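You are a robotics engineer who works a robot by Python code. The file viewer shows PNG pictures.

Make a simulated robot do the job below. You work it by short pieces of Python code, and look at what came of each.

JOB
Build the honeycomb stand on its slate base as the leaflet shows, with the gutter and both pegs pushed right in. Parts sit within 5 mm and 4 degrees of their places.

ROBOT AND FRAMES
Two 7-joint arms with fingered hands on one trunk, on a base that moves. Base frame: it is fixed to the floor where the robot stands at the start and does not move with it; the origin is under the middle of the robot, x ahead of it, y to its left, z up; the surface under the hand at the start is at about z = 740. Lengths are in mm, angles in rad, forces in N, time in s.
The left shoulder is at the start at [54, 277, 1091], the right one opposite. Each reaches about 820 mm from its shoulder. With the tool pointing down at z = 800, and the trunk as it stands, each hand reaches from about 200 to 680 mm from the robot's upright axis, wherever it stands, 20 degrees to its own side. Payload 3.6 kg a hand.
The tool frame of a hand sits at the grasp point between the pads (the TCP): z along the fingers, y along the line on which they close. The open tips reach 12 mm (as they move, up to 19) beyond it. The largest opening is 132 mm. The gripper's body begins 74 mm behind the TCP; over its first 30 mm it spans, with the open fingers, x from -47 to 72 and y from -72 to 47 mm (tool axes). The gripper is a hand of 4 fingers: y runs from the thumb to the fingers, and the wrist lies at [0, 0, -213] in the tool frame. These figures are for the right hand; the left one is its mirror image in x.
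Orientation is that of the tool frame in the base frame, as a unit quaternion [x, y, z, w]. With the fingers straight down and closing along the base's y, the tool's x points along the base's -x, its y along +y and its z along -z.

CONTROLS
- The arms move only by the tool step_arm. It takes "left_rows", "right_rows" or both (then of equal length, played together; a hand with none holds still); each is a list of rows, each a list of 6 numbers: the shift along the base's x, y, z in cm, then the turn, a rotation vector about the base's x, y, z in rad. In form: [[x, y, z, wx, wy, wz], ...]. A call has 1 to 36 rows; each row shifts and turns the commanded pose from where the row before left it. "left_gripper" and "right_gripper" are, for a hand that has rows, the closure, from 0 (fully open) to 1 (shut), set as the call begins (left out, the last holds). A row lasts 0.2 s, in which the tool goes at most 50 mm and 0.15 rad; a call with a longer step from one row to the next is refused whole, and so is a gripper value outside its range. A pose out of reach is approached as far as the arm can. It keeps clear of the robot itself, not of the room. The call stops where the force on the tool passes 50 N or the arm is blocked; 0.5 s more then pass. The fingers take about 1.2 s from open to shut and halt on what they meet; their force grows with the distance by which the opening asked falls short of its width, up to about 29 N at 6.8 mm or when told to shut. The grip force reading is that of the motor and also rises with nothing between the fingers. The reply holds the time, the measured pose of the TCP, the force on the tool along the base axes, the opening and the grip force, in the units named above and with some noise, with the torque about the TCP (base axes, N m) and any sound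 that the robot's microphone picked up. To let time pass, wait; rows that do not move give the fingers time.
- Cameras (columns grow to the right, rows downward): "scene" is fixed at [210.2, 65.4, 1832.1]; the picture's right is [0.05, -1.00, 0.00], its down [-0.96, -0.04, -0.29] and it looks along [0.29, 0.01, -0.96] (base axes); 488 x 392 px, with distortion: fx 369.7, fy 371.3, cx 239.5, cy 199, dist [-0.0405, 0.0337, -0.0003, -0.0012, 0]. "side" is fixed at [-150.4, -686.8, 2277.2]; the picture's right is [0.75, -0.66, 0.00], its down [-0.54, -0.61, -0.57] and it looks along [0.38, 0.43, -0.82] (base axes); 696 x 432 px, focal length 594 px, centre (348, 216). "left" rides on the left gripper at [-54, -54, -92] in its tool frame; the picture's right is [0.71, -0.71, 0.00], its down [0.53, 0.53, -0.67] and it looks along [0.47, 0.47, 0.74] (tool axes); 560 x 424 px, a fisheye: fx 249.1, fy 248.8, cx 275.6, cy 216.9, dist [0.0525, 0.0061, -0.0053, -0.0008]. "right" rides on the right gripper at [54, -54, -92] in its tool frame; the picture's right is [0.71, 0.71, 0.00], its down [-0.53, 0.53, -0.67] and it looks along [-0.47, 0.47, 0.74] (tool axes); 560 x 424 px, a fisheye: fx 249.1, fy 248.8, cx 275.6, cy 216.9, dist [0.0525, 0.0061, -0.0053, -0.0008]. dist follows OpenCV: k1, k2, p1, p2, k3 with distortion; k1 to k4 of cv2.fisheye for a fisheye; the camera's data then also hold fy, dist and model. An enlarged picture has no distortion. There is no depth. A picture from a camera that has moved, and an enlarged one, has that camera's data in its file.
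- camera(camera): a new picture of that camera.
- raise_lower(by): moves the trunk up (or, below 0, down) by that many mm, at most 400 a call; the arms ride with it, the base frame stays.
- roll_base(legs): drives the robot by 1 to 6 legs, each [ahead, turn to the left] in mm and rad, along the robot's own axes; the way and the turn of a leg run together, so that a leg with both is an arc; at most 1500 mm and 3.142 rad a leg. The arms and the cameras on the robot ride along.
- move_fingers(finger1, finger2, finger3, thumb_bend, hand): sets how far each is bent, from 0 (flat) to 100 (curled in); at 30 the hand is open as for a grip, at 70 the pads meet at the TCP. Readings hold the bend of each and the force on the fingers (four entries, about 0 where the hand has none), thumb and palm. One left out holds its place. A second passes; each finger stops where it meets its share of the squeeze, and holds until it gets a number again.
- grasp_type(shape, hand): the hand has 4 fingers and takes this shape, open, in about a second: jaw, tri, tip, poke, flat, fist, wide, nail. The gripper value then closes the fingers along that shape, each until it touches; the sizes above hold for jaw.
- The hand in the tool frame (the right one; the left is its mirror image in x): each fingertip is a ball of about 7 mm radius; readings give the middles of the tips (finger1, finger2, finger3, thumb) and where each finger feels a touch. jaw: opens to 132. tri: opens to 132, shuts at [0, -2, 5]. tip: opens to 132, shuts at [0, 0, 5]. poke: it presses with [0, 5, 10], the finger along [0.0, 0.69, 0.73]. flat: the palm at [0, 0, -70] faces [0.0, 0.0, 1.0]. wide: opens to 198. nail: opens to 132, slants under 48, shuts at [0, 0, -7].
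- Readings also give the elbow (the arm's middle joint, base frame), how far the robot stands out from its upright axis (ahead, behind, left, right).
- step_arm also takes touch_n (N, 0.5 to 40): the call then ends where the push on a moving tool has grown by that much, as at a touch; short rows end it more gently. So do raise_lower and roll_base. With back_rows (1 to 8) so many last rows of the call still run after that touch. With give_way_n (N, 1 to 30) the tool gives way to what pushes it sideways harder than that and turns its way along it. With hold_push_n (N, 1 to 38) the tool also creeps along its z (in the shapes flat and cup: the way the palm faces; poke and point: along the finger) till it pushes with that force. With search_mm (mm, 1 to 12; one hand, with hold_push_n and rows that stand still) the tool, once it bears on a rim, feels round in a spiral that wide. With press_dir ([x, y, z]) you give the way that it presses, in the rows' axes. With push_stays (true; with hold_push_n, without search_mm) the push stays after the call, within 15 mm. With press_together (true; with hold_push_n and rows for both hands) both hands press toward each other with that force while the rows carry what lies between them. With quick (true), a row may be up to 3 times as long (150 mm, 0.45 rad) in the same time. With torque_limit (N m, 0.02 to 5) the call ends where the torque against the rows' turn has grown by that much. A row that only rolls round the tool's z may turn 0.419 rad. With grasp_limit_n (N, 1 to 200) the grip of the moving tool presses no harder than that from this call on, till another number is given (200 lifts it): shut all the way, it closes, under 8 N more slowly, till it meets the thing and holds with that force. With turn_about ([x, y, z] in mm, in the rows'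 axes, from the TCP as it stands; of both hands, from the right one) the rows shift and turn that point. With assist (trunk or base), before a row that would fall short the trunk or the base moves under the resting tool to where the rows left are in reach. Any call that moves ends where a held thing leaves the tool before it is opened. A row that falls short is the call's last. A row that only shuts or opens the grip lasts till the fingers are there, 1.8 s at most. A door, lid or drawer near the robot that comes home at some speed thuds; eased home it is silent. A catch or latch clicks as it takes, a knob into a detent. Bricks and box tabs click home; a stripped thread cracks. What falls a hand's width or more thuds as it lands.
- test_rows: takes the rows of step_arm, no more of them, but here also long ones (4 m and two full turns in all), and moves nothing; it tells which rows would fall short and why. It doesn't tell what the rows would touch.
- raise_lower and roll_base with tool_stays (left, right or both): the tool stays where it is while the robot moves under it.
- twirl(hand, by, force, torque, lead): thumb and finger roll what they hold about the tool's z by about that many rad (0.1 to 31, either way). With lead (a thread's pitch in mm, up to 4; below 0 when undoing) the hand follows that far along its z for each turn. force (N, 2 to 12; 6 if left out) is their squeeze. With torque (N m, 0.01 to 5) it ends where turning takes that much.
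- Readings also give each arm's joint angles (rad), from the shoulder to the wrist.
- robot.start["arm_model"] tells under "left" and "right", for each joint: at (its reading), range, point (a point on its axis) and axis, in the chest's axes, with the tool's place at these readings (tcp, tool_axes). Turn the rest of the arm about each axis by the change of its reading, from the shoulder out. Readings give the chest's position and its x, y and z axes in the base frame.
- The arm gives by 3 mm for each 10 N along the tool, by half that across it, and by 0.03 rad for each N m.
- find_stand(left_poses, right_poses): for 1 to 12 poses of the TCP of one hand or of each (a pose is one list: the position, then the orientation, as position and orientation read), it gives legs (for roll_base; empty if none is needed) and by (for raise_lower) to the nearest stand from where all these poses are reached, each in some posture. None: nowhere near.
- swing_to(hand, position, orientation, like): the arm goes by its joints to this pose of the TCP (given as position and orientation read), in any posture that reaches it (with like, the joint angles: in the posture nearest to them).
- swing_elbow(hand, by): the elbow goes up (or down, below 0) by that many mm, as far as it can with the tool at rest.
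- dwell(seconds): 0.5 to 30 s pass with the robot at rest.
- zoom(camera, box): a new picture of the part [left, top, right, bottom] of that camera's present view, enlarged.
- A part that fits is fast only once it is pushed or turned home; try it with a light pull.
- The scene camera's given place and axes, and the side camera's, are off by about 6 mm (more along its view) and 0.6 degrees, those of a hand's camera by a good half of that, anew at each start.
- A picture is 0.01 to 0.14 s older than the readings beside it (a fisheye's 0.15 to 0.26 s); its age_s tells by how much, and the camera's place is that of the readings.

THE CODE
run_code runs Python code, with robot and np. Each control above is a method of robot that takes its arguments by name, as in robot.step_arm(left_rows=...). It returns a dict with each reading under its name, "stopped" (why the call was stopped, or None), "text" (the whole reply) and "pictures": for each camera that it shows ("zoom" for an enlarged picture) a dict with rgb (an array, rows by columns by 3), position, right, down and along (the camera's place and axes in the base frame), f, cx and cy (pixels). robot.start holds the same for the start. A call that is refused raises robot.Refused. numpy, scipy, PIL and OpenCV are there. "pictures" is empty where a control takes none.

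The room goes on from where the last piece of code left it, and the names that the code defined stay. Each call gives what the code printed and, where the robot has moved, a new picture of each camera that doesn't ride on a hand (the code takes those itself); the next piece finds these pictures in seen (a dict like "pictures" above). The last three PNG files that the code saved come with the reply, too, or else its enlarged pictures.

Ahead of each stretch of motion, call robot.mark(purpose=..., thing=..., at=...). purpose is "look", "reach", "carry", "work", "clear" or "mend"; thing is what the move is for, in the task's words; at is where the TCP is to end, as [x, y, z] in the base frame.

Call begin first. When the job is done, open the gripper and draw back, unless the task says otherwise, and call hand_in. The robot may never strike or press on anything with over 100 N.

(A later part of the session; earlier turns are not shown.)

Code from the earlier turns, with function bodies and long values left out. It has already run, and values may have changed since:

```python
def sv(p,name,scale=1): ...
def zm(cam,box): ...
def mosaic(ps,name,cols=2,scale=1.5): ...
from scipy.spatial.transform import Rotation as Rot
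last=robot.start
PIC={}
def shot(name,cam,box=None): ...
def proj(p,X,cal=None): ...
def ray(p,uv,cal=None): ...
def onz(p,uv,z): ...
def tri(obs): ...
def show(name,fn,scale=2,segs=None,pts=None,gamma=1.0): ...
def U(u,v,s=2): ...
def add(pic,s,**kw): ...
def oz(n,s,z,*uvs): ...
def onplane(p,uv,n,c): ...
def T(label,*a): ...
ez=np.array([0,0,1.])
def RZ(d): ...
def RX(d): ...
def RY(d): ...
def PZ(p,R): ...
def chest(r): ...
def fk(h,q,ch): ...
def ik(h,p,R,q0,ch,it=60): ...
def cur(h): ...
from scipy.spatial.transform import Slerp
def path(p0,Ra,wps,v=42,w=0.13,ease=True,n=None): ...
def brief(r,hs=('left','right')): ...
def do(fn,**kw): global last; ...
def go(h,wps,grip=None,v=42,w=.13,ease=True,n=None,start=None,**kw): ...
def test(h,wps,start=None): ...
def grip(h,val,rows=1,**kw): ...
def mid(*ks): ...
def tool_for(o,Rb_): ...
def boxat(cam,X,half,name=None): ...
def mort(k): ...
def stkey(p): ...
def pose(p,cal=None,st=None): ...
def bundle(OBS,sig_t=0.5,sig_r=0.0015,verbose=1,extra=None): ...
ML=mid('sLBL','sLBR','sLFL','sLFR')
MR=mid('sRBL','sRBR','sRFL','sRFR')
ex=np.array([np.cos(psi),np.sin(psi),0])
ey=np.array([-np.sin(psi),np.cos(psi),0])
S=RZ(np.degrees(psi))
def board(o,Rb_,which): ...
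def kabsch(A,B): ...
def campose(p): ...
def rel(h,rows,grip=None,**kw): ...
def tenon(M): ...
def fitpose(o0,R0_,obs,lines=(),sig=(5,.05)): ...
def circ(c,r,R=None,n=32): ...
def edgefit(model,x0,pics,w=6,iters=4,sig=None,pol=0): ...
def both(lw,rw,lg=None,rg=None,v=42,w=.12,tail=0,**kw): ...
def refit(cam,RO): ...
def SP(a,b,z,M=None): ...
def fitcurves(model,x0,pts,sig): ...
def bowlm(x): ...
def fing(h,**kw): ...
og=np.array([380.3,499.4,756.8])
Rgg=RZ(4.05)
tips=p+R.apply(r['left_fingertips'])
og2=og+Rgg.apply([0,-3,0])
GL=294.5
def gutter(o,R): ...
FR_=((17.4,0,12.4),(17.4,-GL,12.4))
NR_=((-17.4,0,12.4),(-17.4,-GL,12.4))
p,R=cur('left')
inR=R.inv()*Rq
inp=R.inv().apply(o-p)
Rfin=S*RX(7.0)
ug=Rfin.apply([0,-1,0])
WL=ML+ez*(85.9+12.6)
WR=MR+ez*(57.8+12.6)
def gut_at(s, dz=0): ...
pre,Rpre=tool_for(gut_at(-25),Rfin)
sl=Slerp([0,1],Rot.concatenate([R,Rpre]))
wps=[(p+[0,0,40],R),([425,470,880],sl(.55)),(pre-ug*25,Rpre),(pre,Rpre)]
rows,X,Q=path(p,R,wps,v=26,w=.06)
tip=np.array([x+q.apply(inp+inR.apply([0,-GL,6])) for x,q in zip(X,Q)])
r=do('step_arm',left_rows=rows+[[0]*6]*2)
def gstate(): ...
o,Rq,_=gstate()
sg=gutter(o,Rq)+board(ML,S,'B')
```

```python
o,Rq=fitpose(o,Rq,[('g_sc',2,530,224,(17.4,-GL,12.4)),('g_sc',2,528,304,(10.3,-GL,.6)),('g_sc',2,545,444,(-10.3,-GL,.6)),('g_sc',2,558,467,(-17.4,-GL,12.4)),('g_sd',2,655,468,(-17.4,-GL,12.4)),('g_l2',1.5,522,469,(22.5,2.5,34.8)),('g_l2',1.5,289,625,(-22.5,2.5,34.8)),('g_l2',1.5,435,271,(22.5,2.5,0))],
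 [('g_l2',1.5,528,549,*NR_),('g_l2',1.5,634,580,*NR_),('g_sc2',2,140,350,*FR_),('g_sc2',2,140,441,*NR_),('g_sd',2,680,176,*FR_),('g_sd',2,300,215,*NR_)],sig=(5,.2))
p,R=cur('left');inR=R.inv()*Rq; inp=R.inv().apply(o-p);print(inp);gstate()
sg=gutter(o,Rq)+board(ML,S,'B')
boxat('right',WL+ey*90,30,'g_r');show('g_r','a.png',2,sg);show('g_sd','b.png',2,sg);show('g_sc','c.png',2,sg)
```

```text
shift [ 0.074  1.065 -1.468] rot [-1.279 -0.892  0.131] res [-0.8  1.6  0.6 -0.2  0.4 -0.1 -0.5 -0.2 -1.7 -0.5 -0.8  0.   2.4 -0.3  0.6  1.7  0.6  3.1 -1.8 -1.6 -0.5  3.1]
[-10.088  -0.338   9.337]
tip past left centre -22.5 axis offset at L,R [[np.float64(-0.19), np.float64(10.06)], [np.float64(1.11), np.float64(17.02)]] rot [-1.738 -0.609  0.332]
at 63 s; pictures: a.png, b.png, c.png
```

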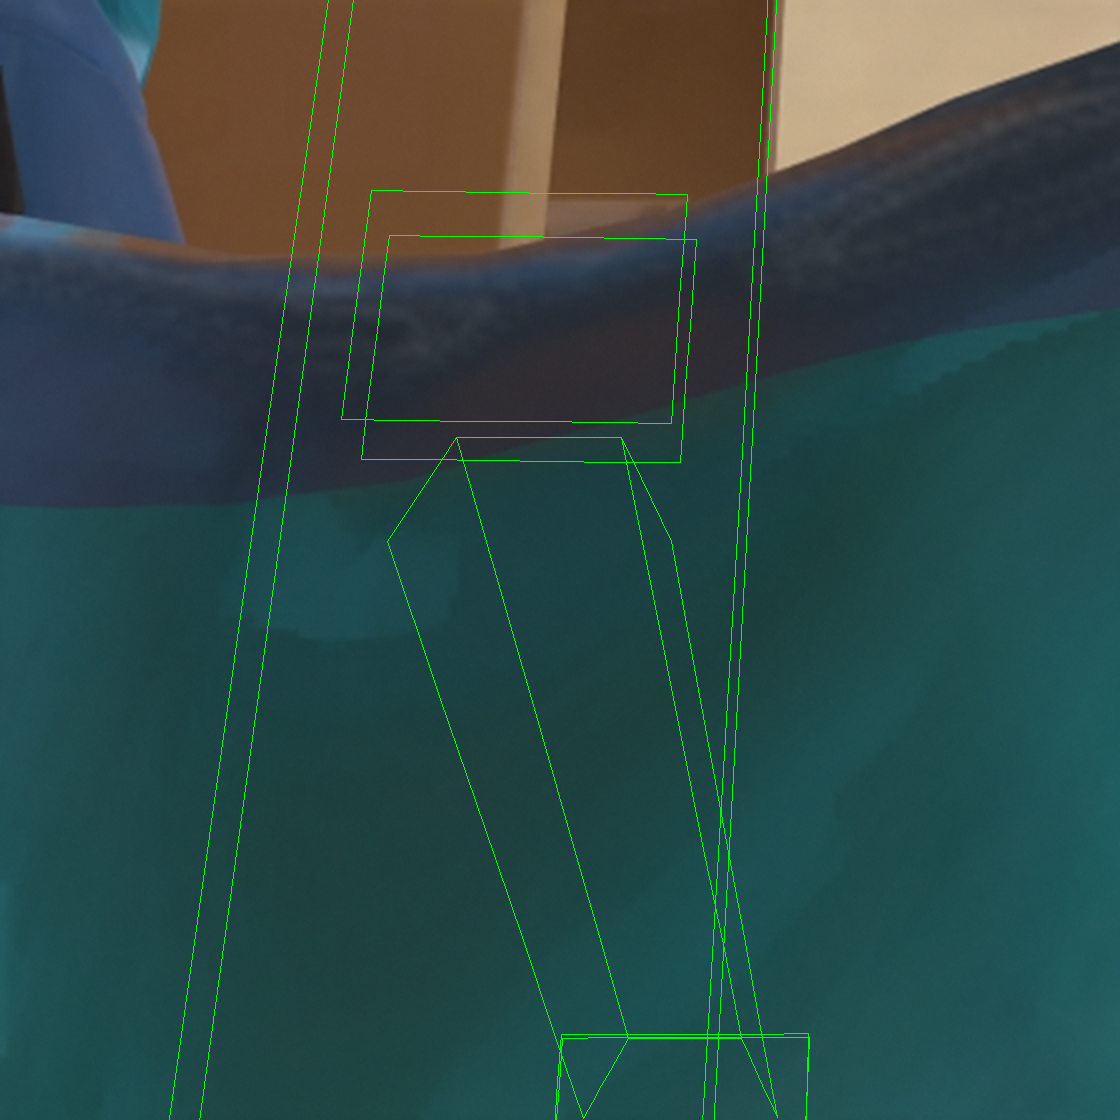

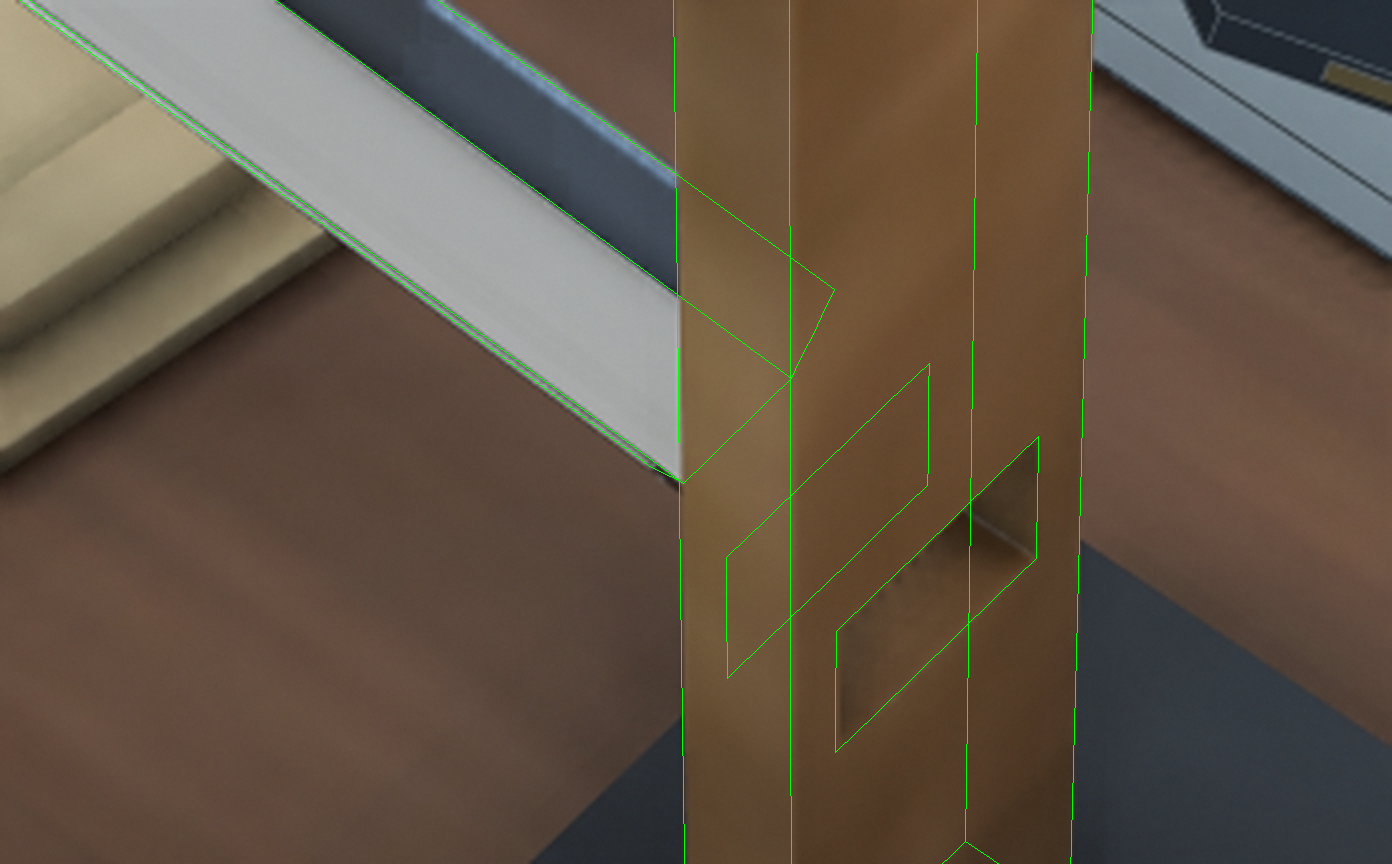

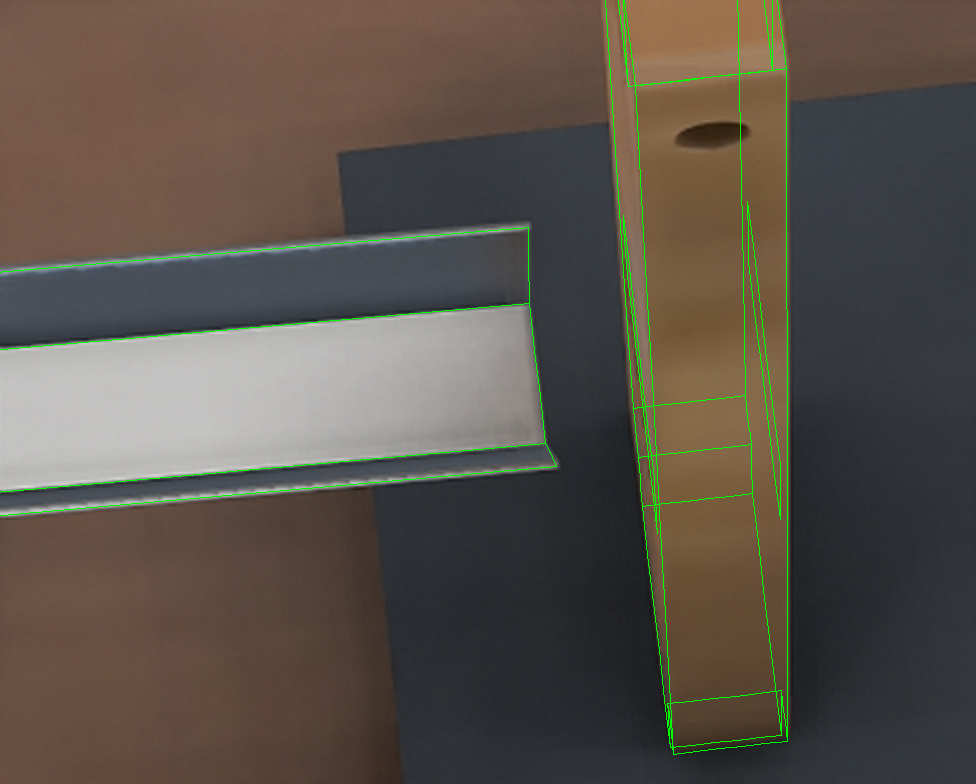

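```python
tp,tR=tool_for(gut_at(-13,-1),Rfin)
rows=path(*cur('left'),[(tp,tR)],v=5,w=.012)[0];print(len(rows))
r=do('step_arm',left_rows=rows+[[0]*6]*1);brief(r,('left',));print(r['left_finger forces'],r['left_fingertips'])
o,Rq,_=gstate();sg=gutter(o,Rq)+board(ML,S,'B')
boxat('scene',WL+ey*30,20,'g_sc');boxat('side',WL+ey*30,18,'g_sd');shot('g_l2','left',[170,90,400,320])
show('g_sc','a.png',2,sg);show('g_sd','b.png',2,sg);show('g_l2','c.png',1.5,sg)
```

```text
5
t 63.9 stopped None
left [492.2, 382.1, 911.5] [ 0.741 -0.657  0.1    0.092] F [-0.7, 0.2, -0.6] T [0.19, 0.06, -0.01] w 24.4 g 29.0
   q [1.075, 1.333, -0.819, 1.583, -1.349, 1.543, 0.613] elbow [217.6, 544.9, 1084.4]
[25.0, 24.7, 26.1, 0.0, 25.8, 0.1] [[-14.3, -0.3, 2.6], [0.1, 20.0, 4.2], [-2.9, 0.1, 0.1], [-0.2, -16.9, 4.3]]
tip past left centre -15.6 axis offset at L,R [[np.float64(0.6), np.float64(-1.33)], [np.float64(-0.35), np.float64(-0.91)]] rot [-0.126 -0.153 -0.235]
at 64 s; pictures: scene, side, a.png, b.png, c.png
```

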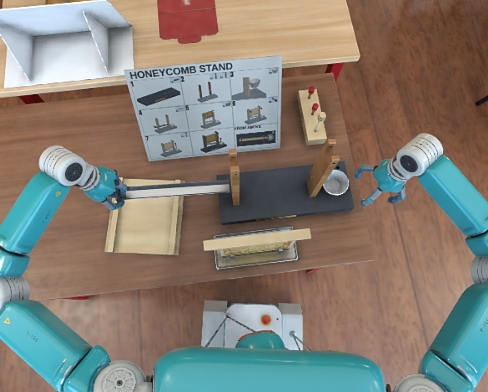

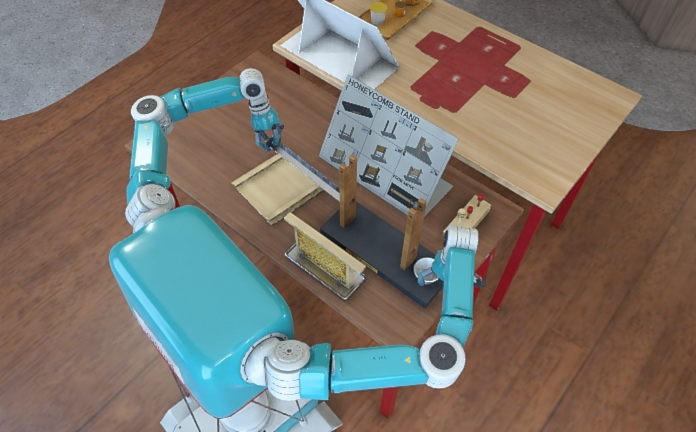

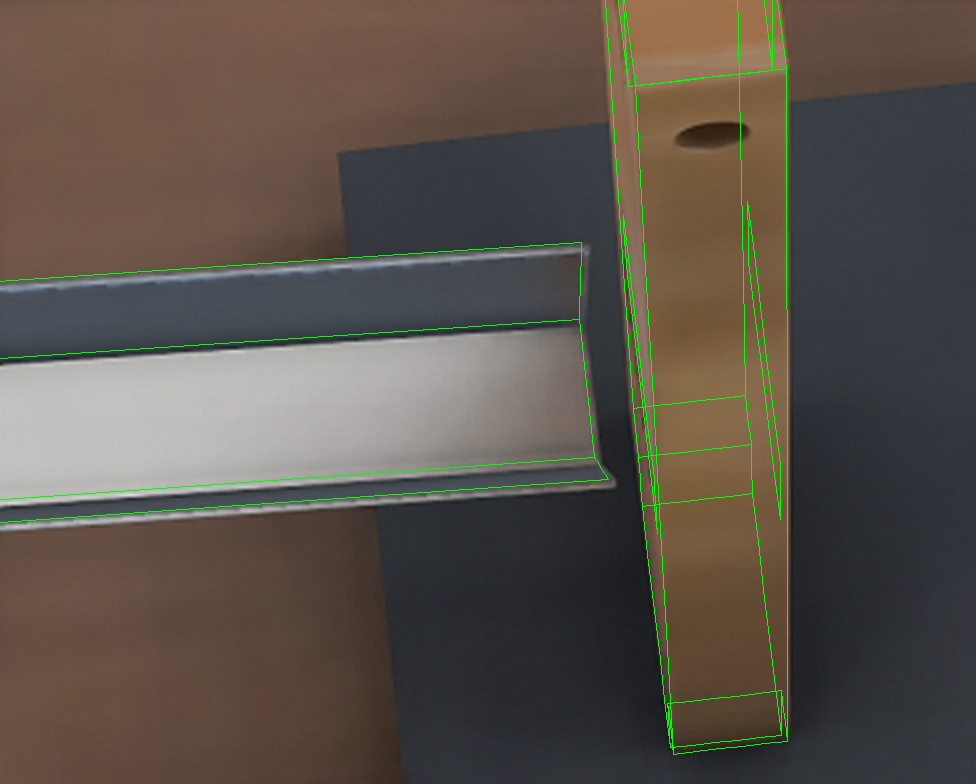

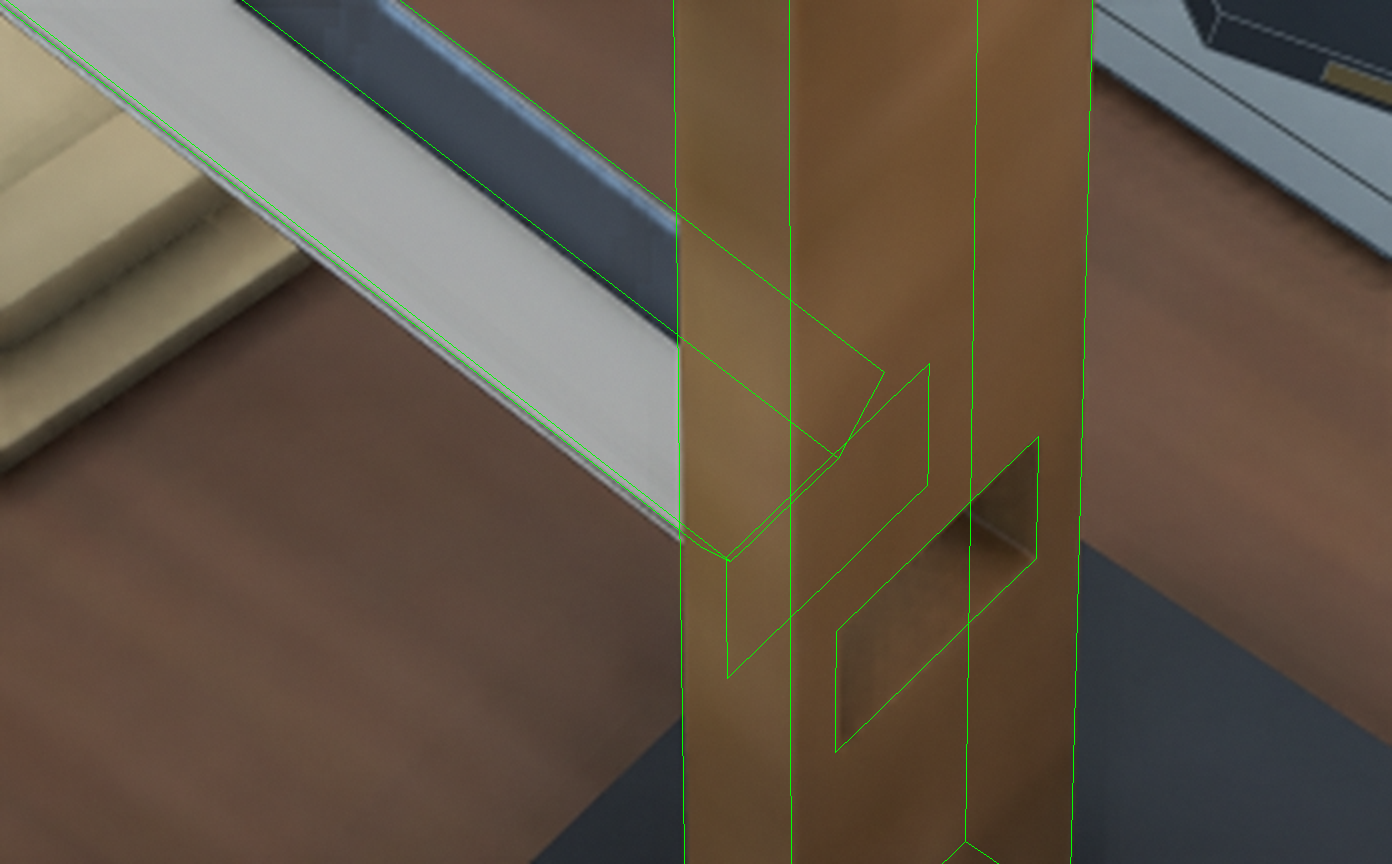

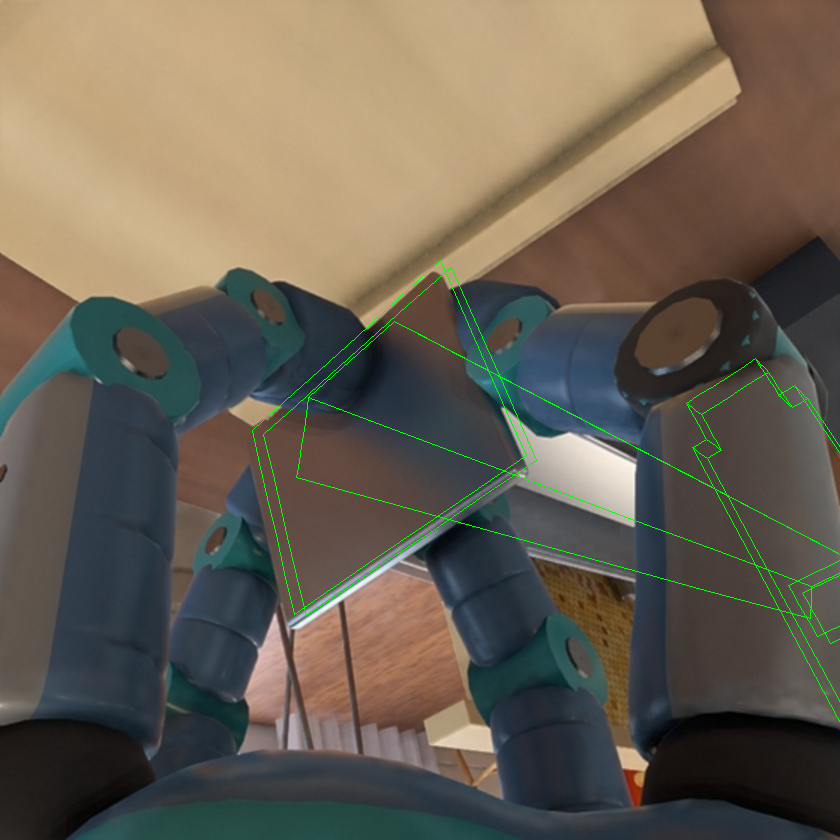

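```python
MOUNT={}
for h in('left','right'):
    Rs=[];ts=[];seen_=set()
    for n,p_ in PIC.items():
        if p_['cam']==h and 'tp' in p_ and tuple(p_['tp']) not in seen_:
            seen_.add(tuple(p_['tp']));Rt=Rot.from_quat(p_['tq']);Rc=Rot.from_matrix(np.array([p_['right'],p_['down'],p_['along']],float).T)
            Rs.append(Rt.inv()*Rc);ts.append(Rt.inv().apply(np.array(p_['position'])-p_['tp']))
    Rm=Rot.concatenate(Rs).mean();MOUNT[h]=(Rm,np.mean(ts,0));print(h,len(ts),np.mean(ts,0),np.std(ts,0),np.degrees((Rm.inv()*Rot.concatenate(Rs)).magnitude()).round(2))
def frompic(p_):
    Rm,tm=MOUNT[p_['cam']];Rc=Rot.from_matrix(np.array([p_['right'],p_['down'],p_['along']],float).T);Rt=Rc*Rm.inv();return np.array(p_['position'],float)-Rt.apply(tm),Rt
def cur(h):
    p_=dict(robot.camera(camera=h)['pictures'][h]);p_['cam']=h;return frompic(p_)
print(cur('left')[0],last['left_position'])
o,Rq=fitpose(o,Rq,[('g_sc',2,589,246,(17.4,-GL,12.4)),('g_sc',2,586,325,(10.3,-GL,.6)),('g_sc',2,601,464,(-10.3,-GL,.6)),('g_sc',2,616,486,(-17.4,-GL,12.4)),('g_l2',1.5,522,469,(22.5,2.5,34.8)),('g_l2',1.5,289,625,(-22.5,2.5,34.8)),('g_l2',1.5,435,271,(22.5,2.5,0))],
 [('g_l2',1.5,528,549,*NR_),('g_l2',1.5,634,580,*NR_),('g_sd',2,678,219,*FR_),('g_sd',2,300,246,*NR_),('g_sd',2,678,343,(10.3,0,.6),(10.3,-GL,.6))],sig=(5,.2))
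p,R=cur('left');inR=R.inv()*Rq; inp=R.inv().apply(o-p);print(inp);o,Rq,e=gstate()
```

```text
left 13 [-54.601 -54.859 -91.683] [0.9   0.643 0.394] [0.16 0.06 0.18 0.11 0.09 0.12 0.18 0.19 0.24 0.14 0.06 0.15 0.16]
right 9 [ 53.594 -53.97  -92.327] [0.856 0.802 1.03 ] [0.02 0.04 0.09 0.05 0.08 0.15 0.07 0.08 0.11]
[491.354 382.241 911.608] [492.2, 382.1, 911.5]
shift [-1.549 -0.9    0.731] rot [-0.276  0.069 -0.007] res [-0.5  1.6 -0.   0.2  0.2  0.1 -0.7 -0.  -1.4 -0.3  1.2 -0.7  0.8  1.6 -0.7  1.1 -0.4  1.5  0.7]
[-8.995  0.456  9.01 ]
tip past left centre -14.8 axis offset at L,R [[np.float64(-1.16), np.float64(0.91)], [np.float64(-2.19), np.float64(2.39)]] rot [-0.389 -0.044 -0.255]
at 64 s; pictures: none, as the robot has not moved
```

```python
robot.mark(purpose='work',thing='gutter through both windows',at=tool_for(gut_at(238),Rfin)[0].round(1).tolist())
r=rel('left',[np.r_[ug*2,0,0,np.radians(.17)],ug*3,ug*3,ug*4,ug*5,ug*5,ug*5,ug*5],touch_n=3)
o,Rq,e=gstate();sg=gutter(o,Rq)+board(ML,S,'B')
boxat('scene',WL,20,'g_sc');boxat('side',WL,18,'g_sd')
show('g_sc','a.png',2,sg);show('g_sd','b.png',2,sg)
```

```text
t 66.0 stopped None
left [497.0, 350.3, 907.1] [ 0.741 -0.657  0.1    0.092] F [0.6, 0.1, -1.2] T [0.17, 0.05, 0.0] w 23.7 g 29.3
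   q [1.103, 1.272, -0.836, 1.611, -1.381, 1.532, 0.693] elbow [232.1, 533.7, 1076.7]
tip past left centre 19.6 axis offset at L,R [[np.float64(0.59), np.float64(1.91)], [np.float64(-0.16), np.float64(4.06)]] rot [-0.551 -0.194 -0.185]
at 66 s; pictures: scene, side, a.png, b.png
```

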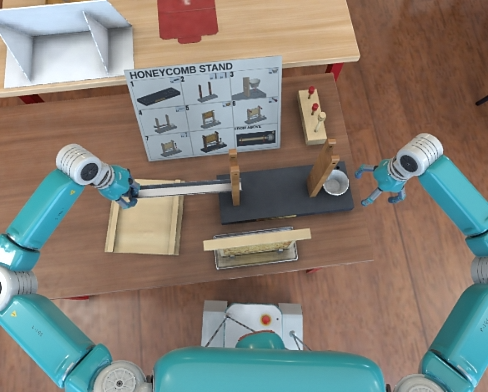

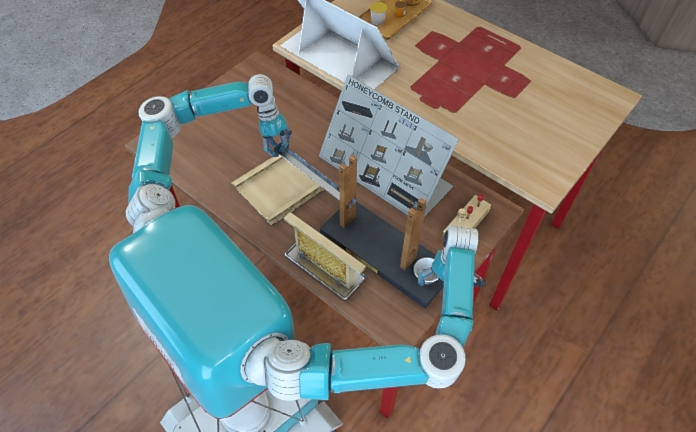

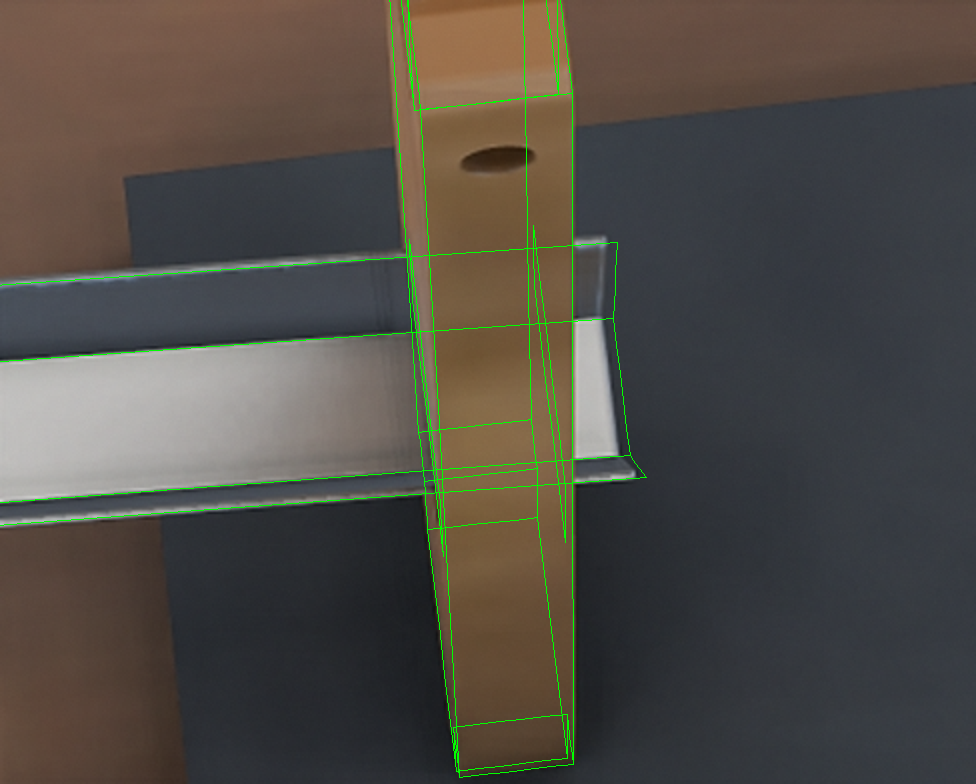

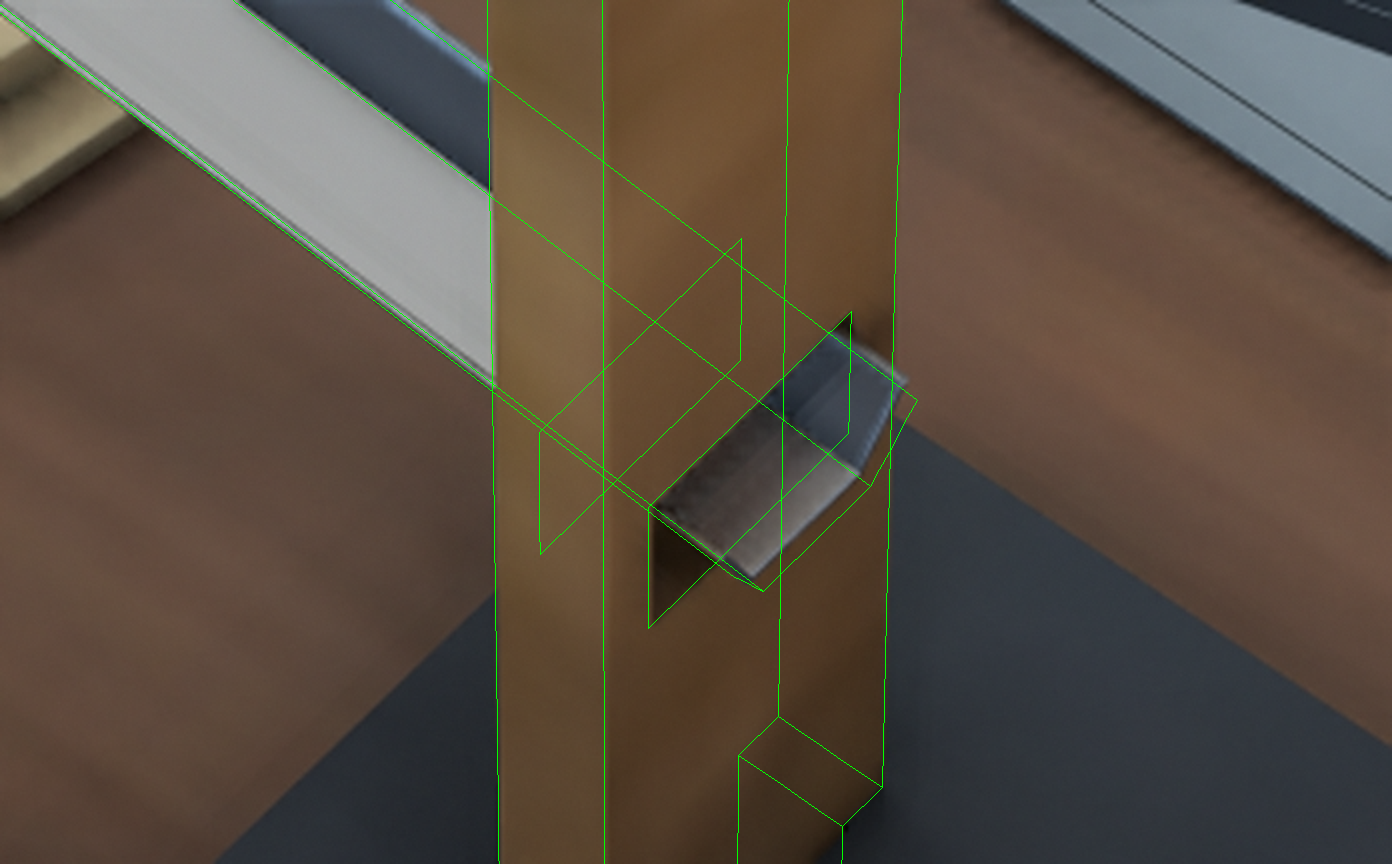

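```python
tp,tR=tool_for(gut_at(211,-0.5),Rfin)
p,R=cur('left')
rows=path(p,R,[(tp,tR)],v=17)[0];print(len(rows))
r=do('step_arm',left_rows=rows+[[0]*6]*1);brief(r,('left',))
o,Rq,e=gstate();sg=gutter(o,Rq)+board(MR,S,'A')
boxat('scene',WR+ey*25,20,'g_sc');boxat('side',WR+ey*25,18,'g_sd');boxat('right',WR+ey*15,28,'g_r');shot('g_l2','left',[170,90,400,320])
show('g_sc','a.png',2,sg);show('g_sd','b.png',2,sg);mosaic([show('g_r',None,1.5,sg),show('g_l2',None,1.5,sg+board(ML,S,'B'))],'c.png',2,1)
```

```text
13
t 69.0 stopped None
left [524.1, 160.4, 885.1] [ 0.746 -0.653  0.095  0.09 ] F [-0.2, 0.2, -1.6] T [0.17, 0.02, 0.01] w 23.6 g 28.9
   q [1.295, 0.838, -0.977, 1.557, -1.566, 1.501, 1.073] elbow [325.9, 428.4, 1052.7]
tip past left centre 208.3 axis offset at L,R [[np.float64(-1.5), np.float64(-0.52)], [np.float64(-0.44), np.float64(-1.68)]] rot [0.262 0.145 0.263]
at 69 s; pictures: scene, side, a.png, b.png, c.png
```

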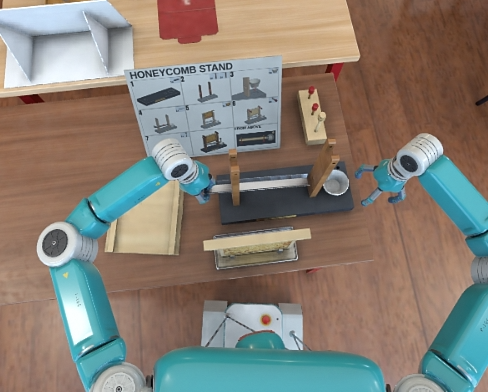

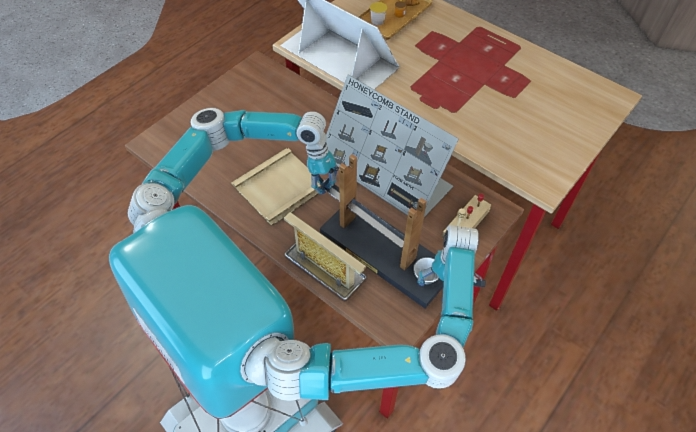

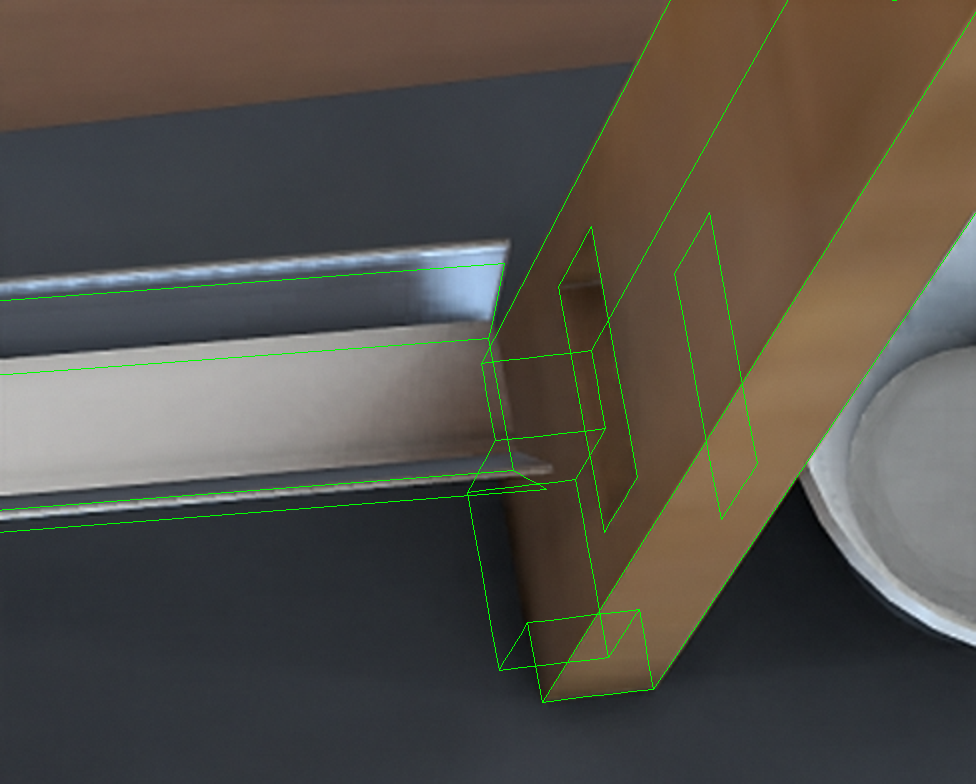

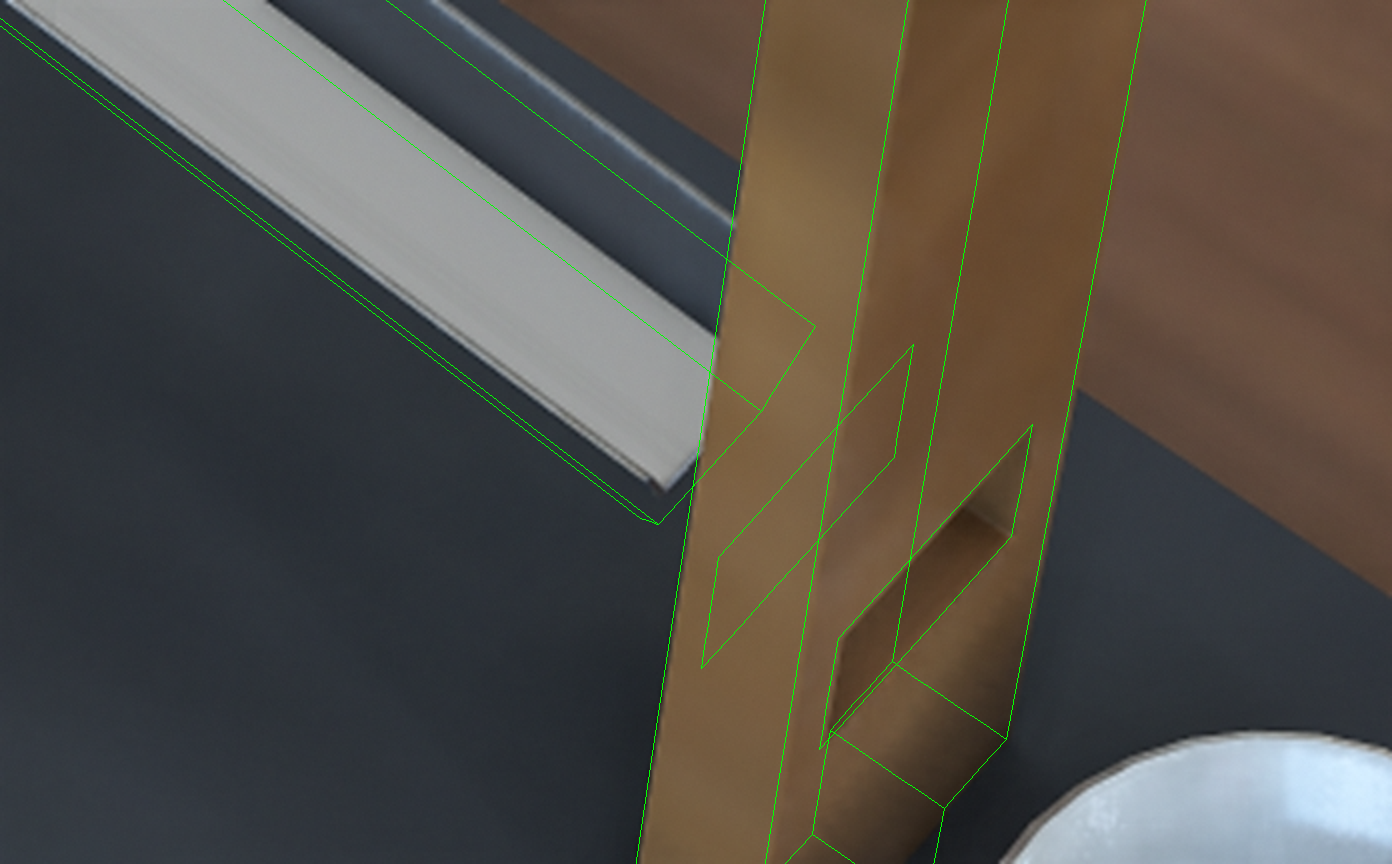

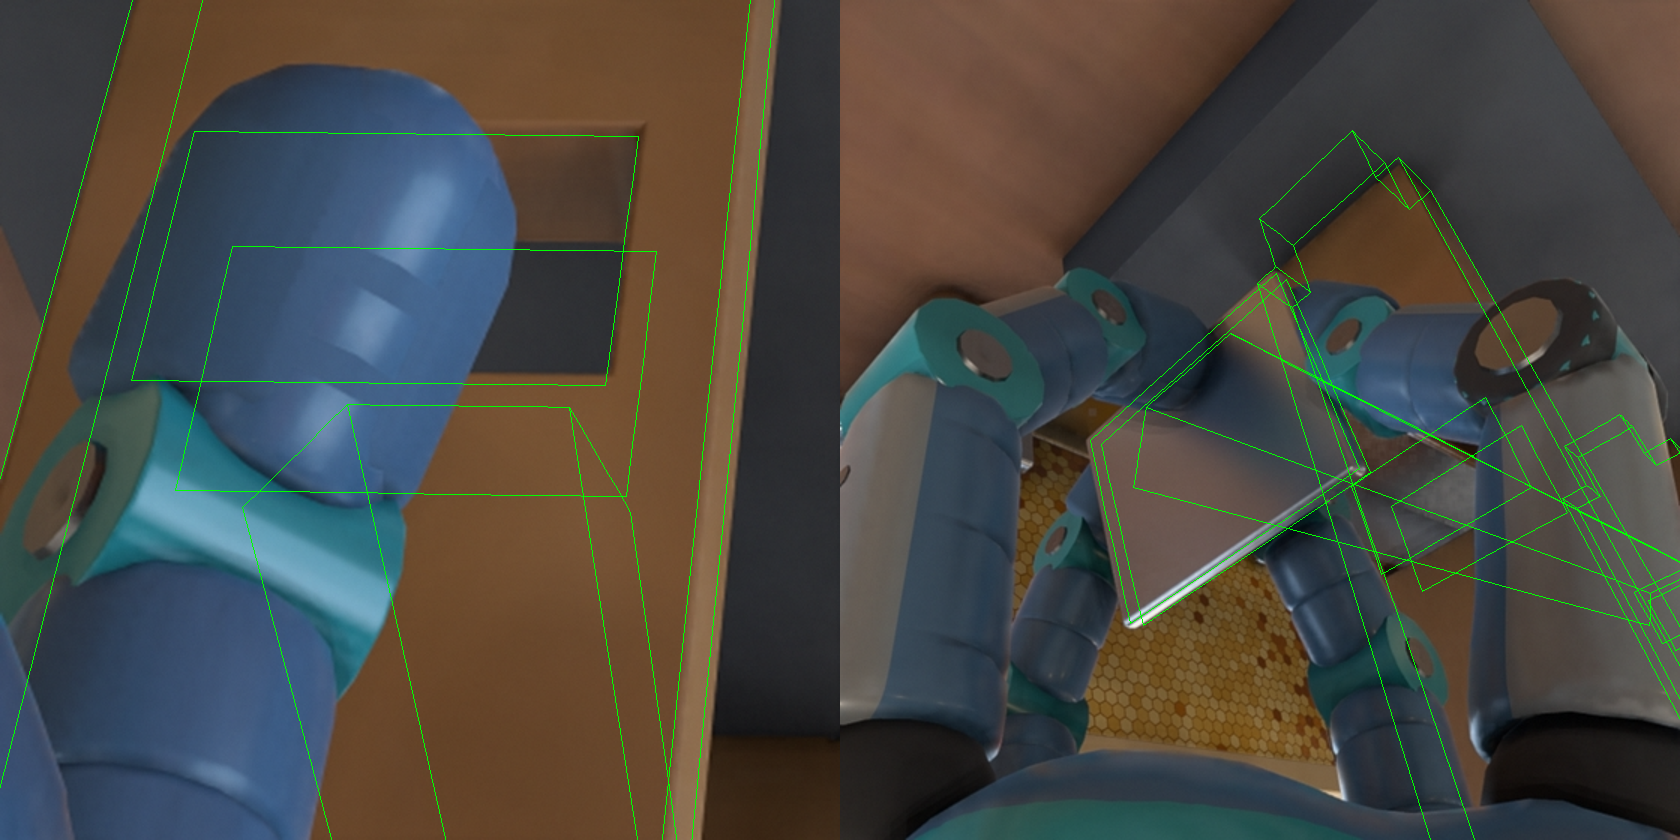

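```python
o,Rq=fitpose(o,Rq,[('g_sc',2,510,242,(17.4,-GL,12.4)),('g_sc',2,492,319,(10.3,-GL,.6)),('g_sc',2,517,451,(-10.3,-GL,.6)),('g_sc',2,552,469,(-17.4,-GL,12.4)),('g_sd',2,648,482,(-17.4,-GL,12.4)),('g_sd',2,666,490,(-10.3,-GL,.6)),('g_l2',1.5,520,468,(22.5,2.5,34.8)),('g_l2',1.5,287,624,(-22.5,2.5,34.8))],
 [('g_sc',2,5,280,*FR_),('g_sc',2,5,516,*NR_),('g_sd',2,733,221,*FR_),('g_sd',2,300,222,*NR_),('g_sd',2,716,339,(10.3,0,.6),(10.3,-GL,.6))],sig=(3,.2))
p,R=cur('left');inR=R.inv()*Rq; inp=R.inv().apply(o-p);print(inp);o,Rq,e=gstate()
sg=gutter(o,Rq)+board(MR,S,'A');show('g_sc','a.png',2,sg);show('g_sd','b.png',2,sg)
print(S.inv().apply(tri([('g_sc',U(552,469)),('g_sd',U(648,482))])[0]-WR),S.inv().apply(tri([('g_sc',U(517,451)),('g_sd',U(666,490))])[0]-WR))
```

```text
shift [0.81  0.978 0.847] rot [-0.995 -0.443 -0.008] res [-0.9  0.2  0.9 -1.   0.7 -0.5 -0.7  0.2 -0.6  0.4  0.2 -0.   0.  -0.2 -0.   0.3 -1.2  0.4 -1.3  0.3  1. ]
[-9.612 -0.465  7.96 ]
tip past left centre 208.0 axis offset at L,R [[np.float64(-0.54), np.float64(1.8)], [np.float64(0.62), np.float64(4.91)]] rot [-0.789 -0.136  0.289]
[-16.94   20.924  13.729] [-9.744 22.515  1.428]
at 69 s; pictures: a.png, b.png
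```

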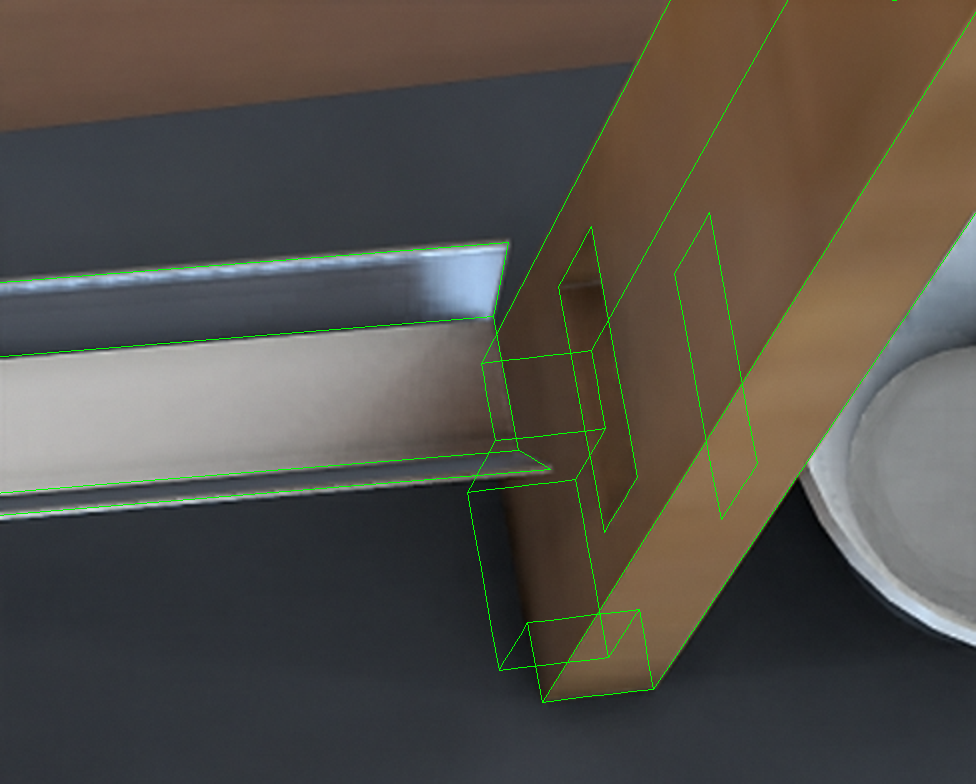

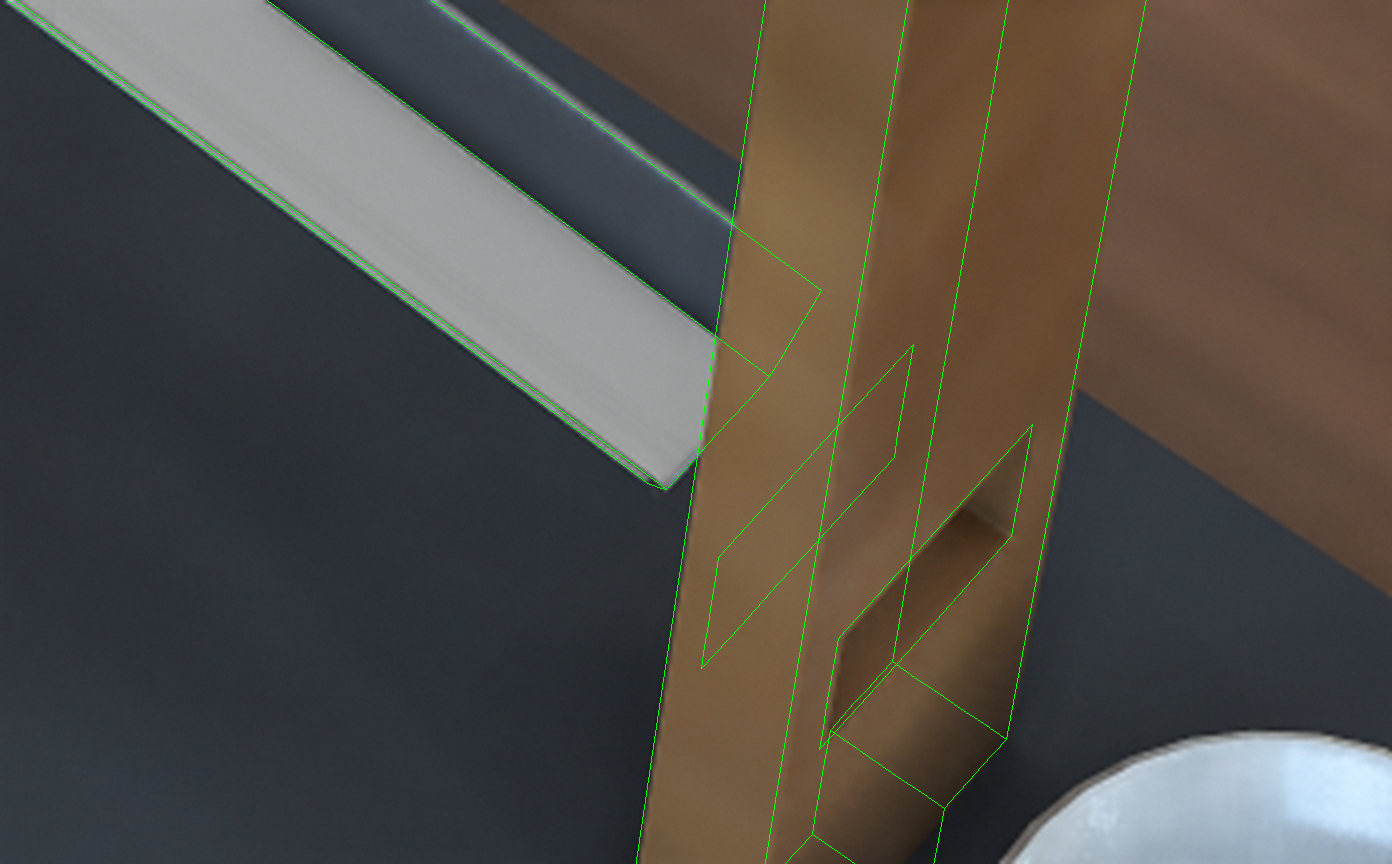

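```python
def toolpt(n,uv,s,axis,val):
    p_=PIC[n];tp,tR=frompic(p_);t,d=ray(p_,U(*uv,s));t=tR.inv().apply(t-tp);d=tR.inv().apply(d);return (t+d*(val-t[axis])/d[axis]).round(1)
print('r=34 knuckle',toolpt('l7',(1030,397),2,0,-8.5),'distal',toolpt('l7',(787,358),2,0,-7.5))
print('r=61 knuckle',toolpt('l1z',(1024,593),2,0,-8.5),'distal',toolpt('l1z',(908,472),2,0,-7.5))
print('r=17 knuckle',toolpt('g_l2',(678,334),1.5,0,-8.5),'distal',toolpt('g_l2',(508,333),1.5,0,-7.5))
print('f3 bend75 knuckle',toolpt('g_l2',(579,657),1.5,1,-8.5))
p,R=cur('left');print('TCP to face',(p-ML)@ey-8.7,'lean',np.degrees(np.arccos(-R.apply([0,0,1])[2])))
boxat('scene',p+[0,-20,30],25,'s3');show('s3','a.png',2.5,board(ML,S,'B'));boxat('side',p+[0,-20,60],30,'s');show('s','b.png',2,board(ML,S,'B'))
```

```text
r=34 knuckle [ -8.5 -55.3 -36.1] distal [ -7.5 -41.5 -11. ]
r=61 knuckle [ -8.5 -62.9 -38.9] distal [ -7.5 -63.3 -10.4]
r=17 knuckle [ -8.5 -47.1 -32.8] distal [ -7.5 -28.9 -11.2]
f3 bend75 knuckle [ 30.3  -8.5 -31.6]
TCP to face 69.55006993057204 lean 14.909180180666155
at 69 s; pictures: a.png, b.png
```

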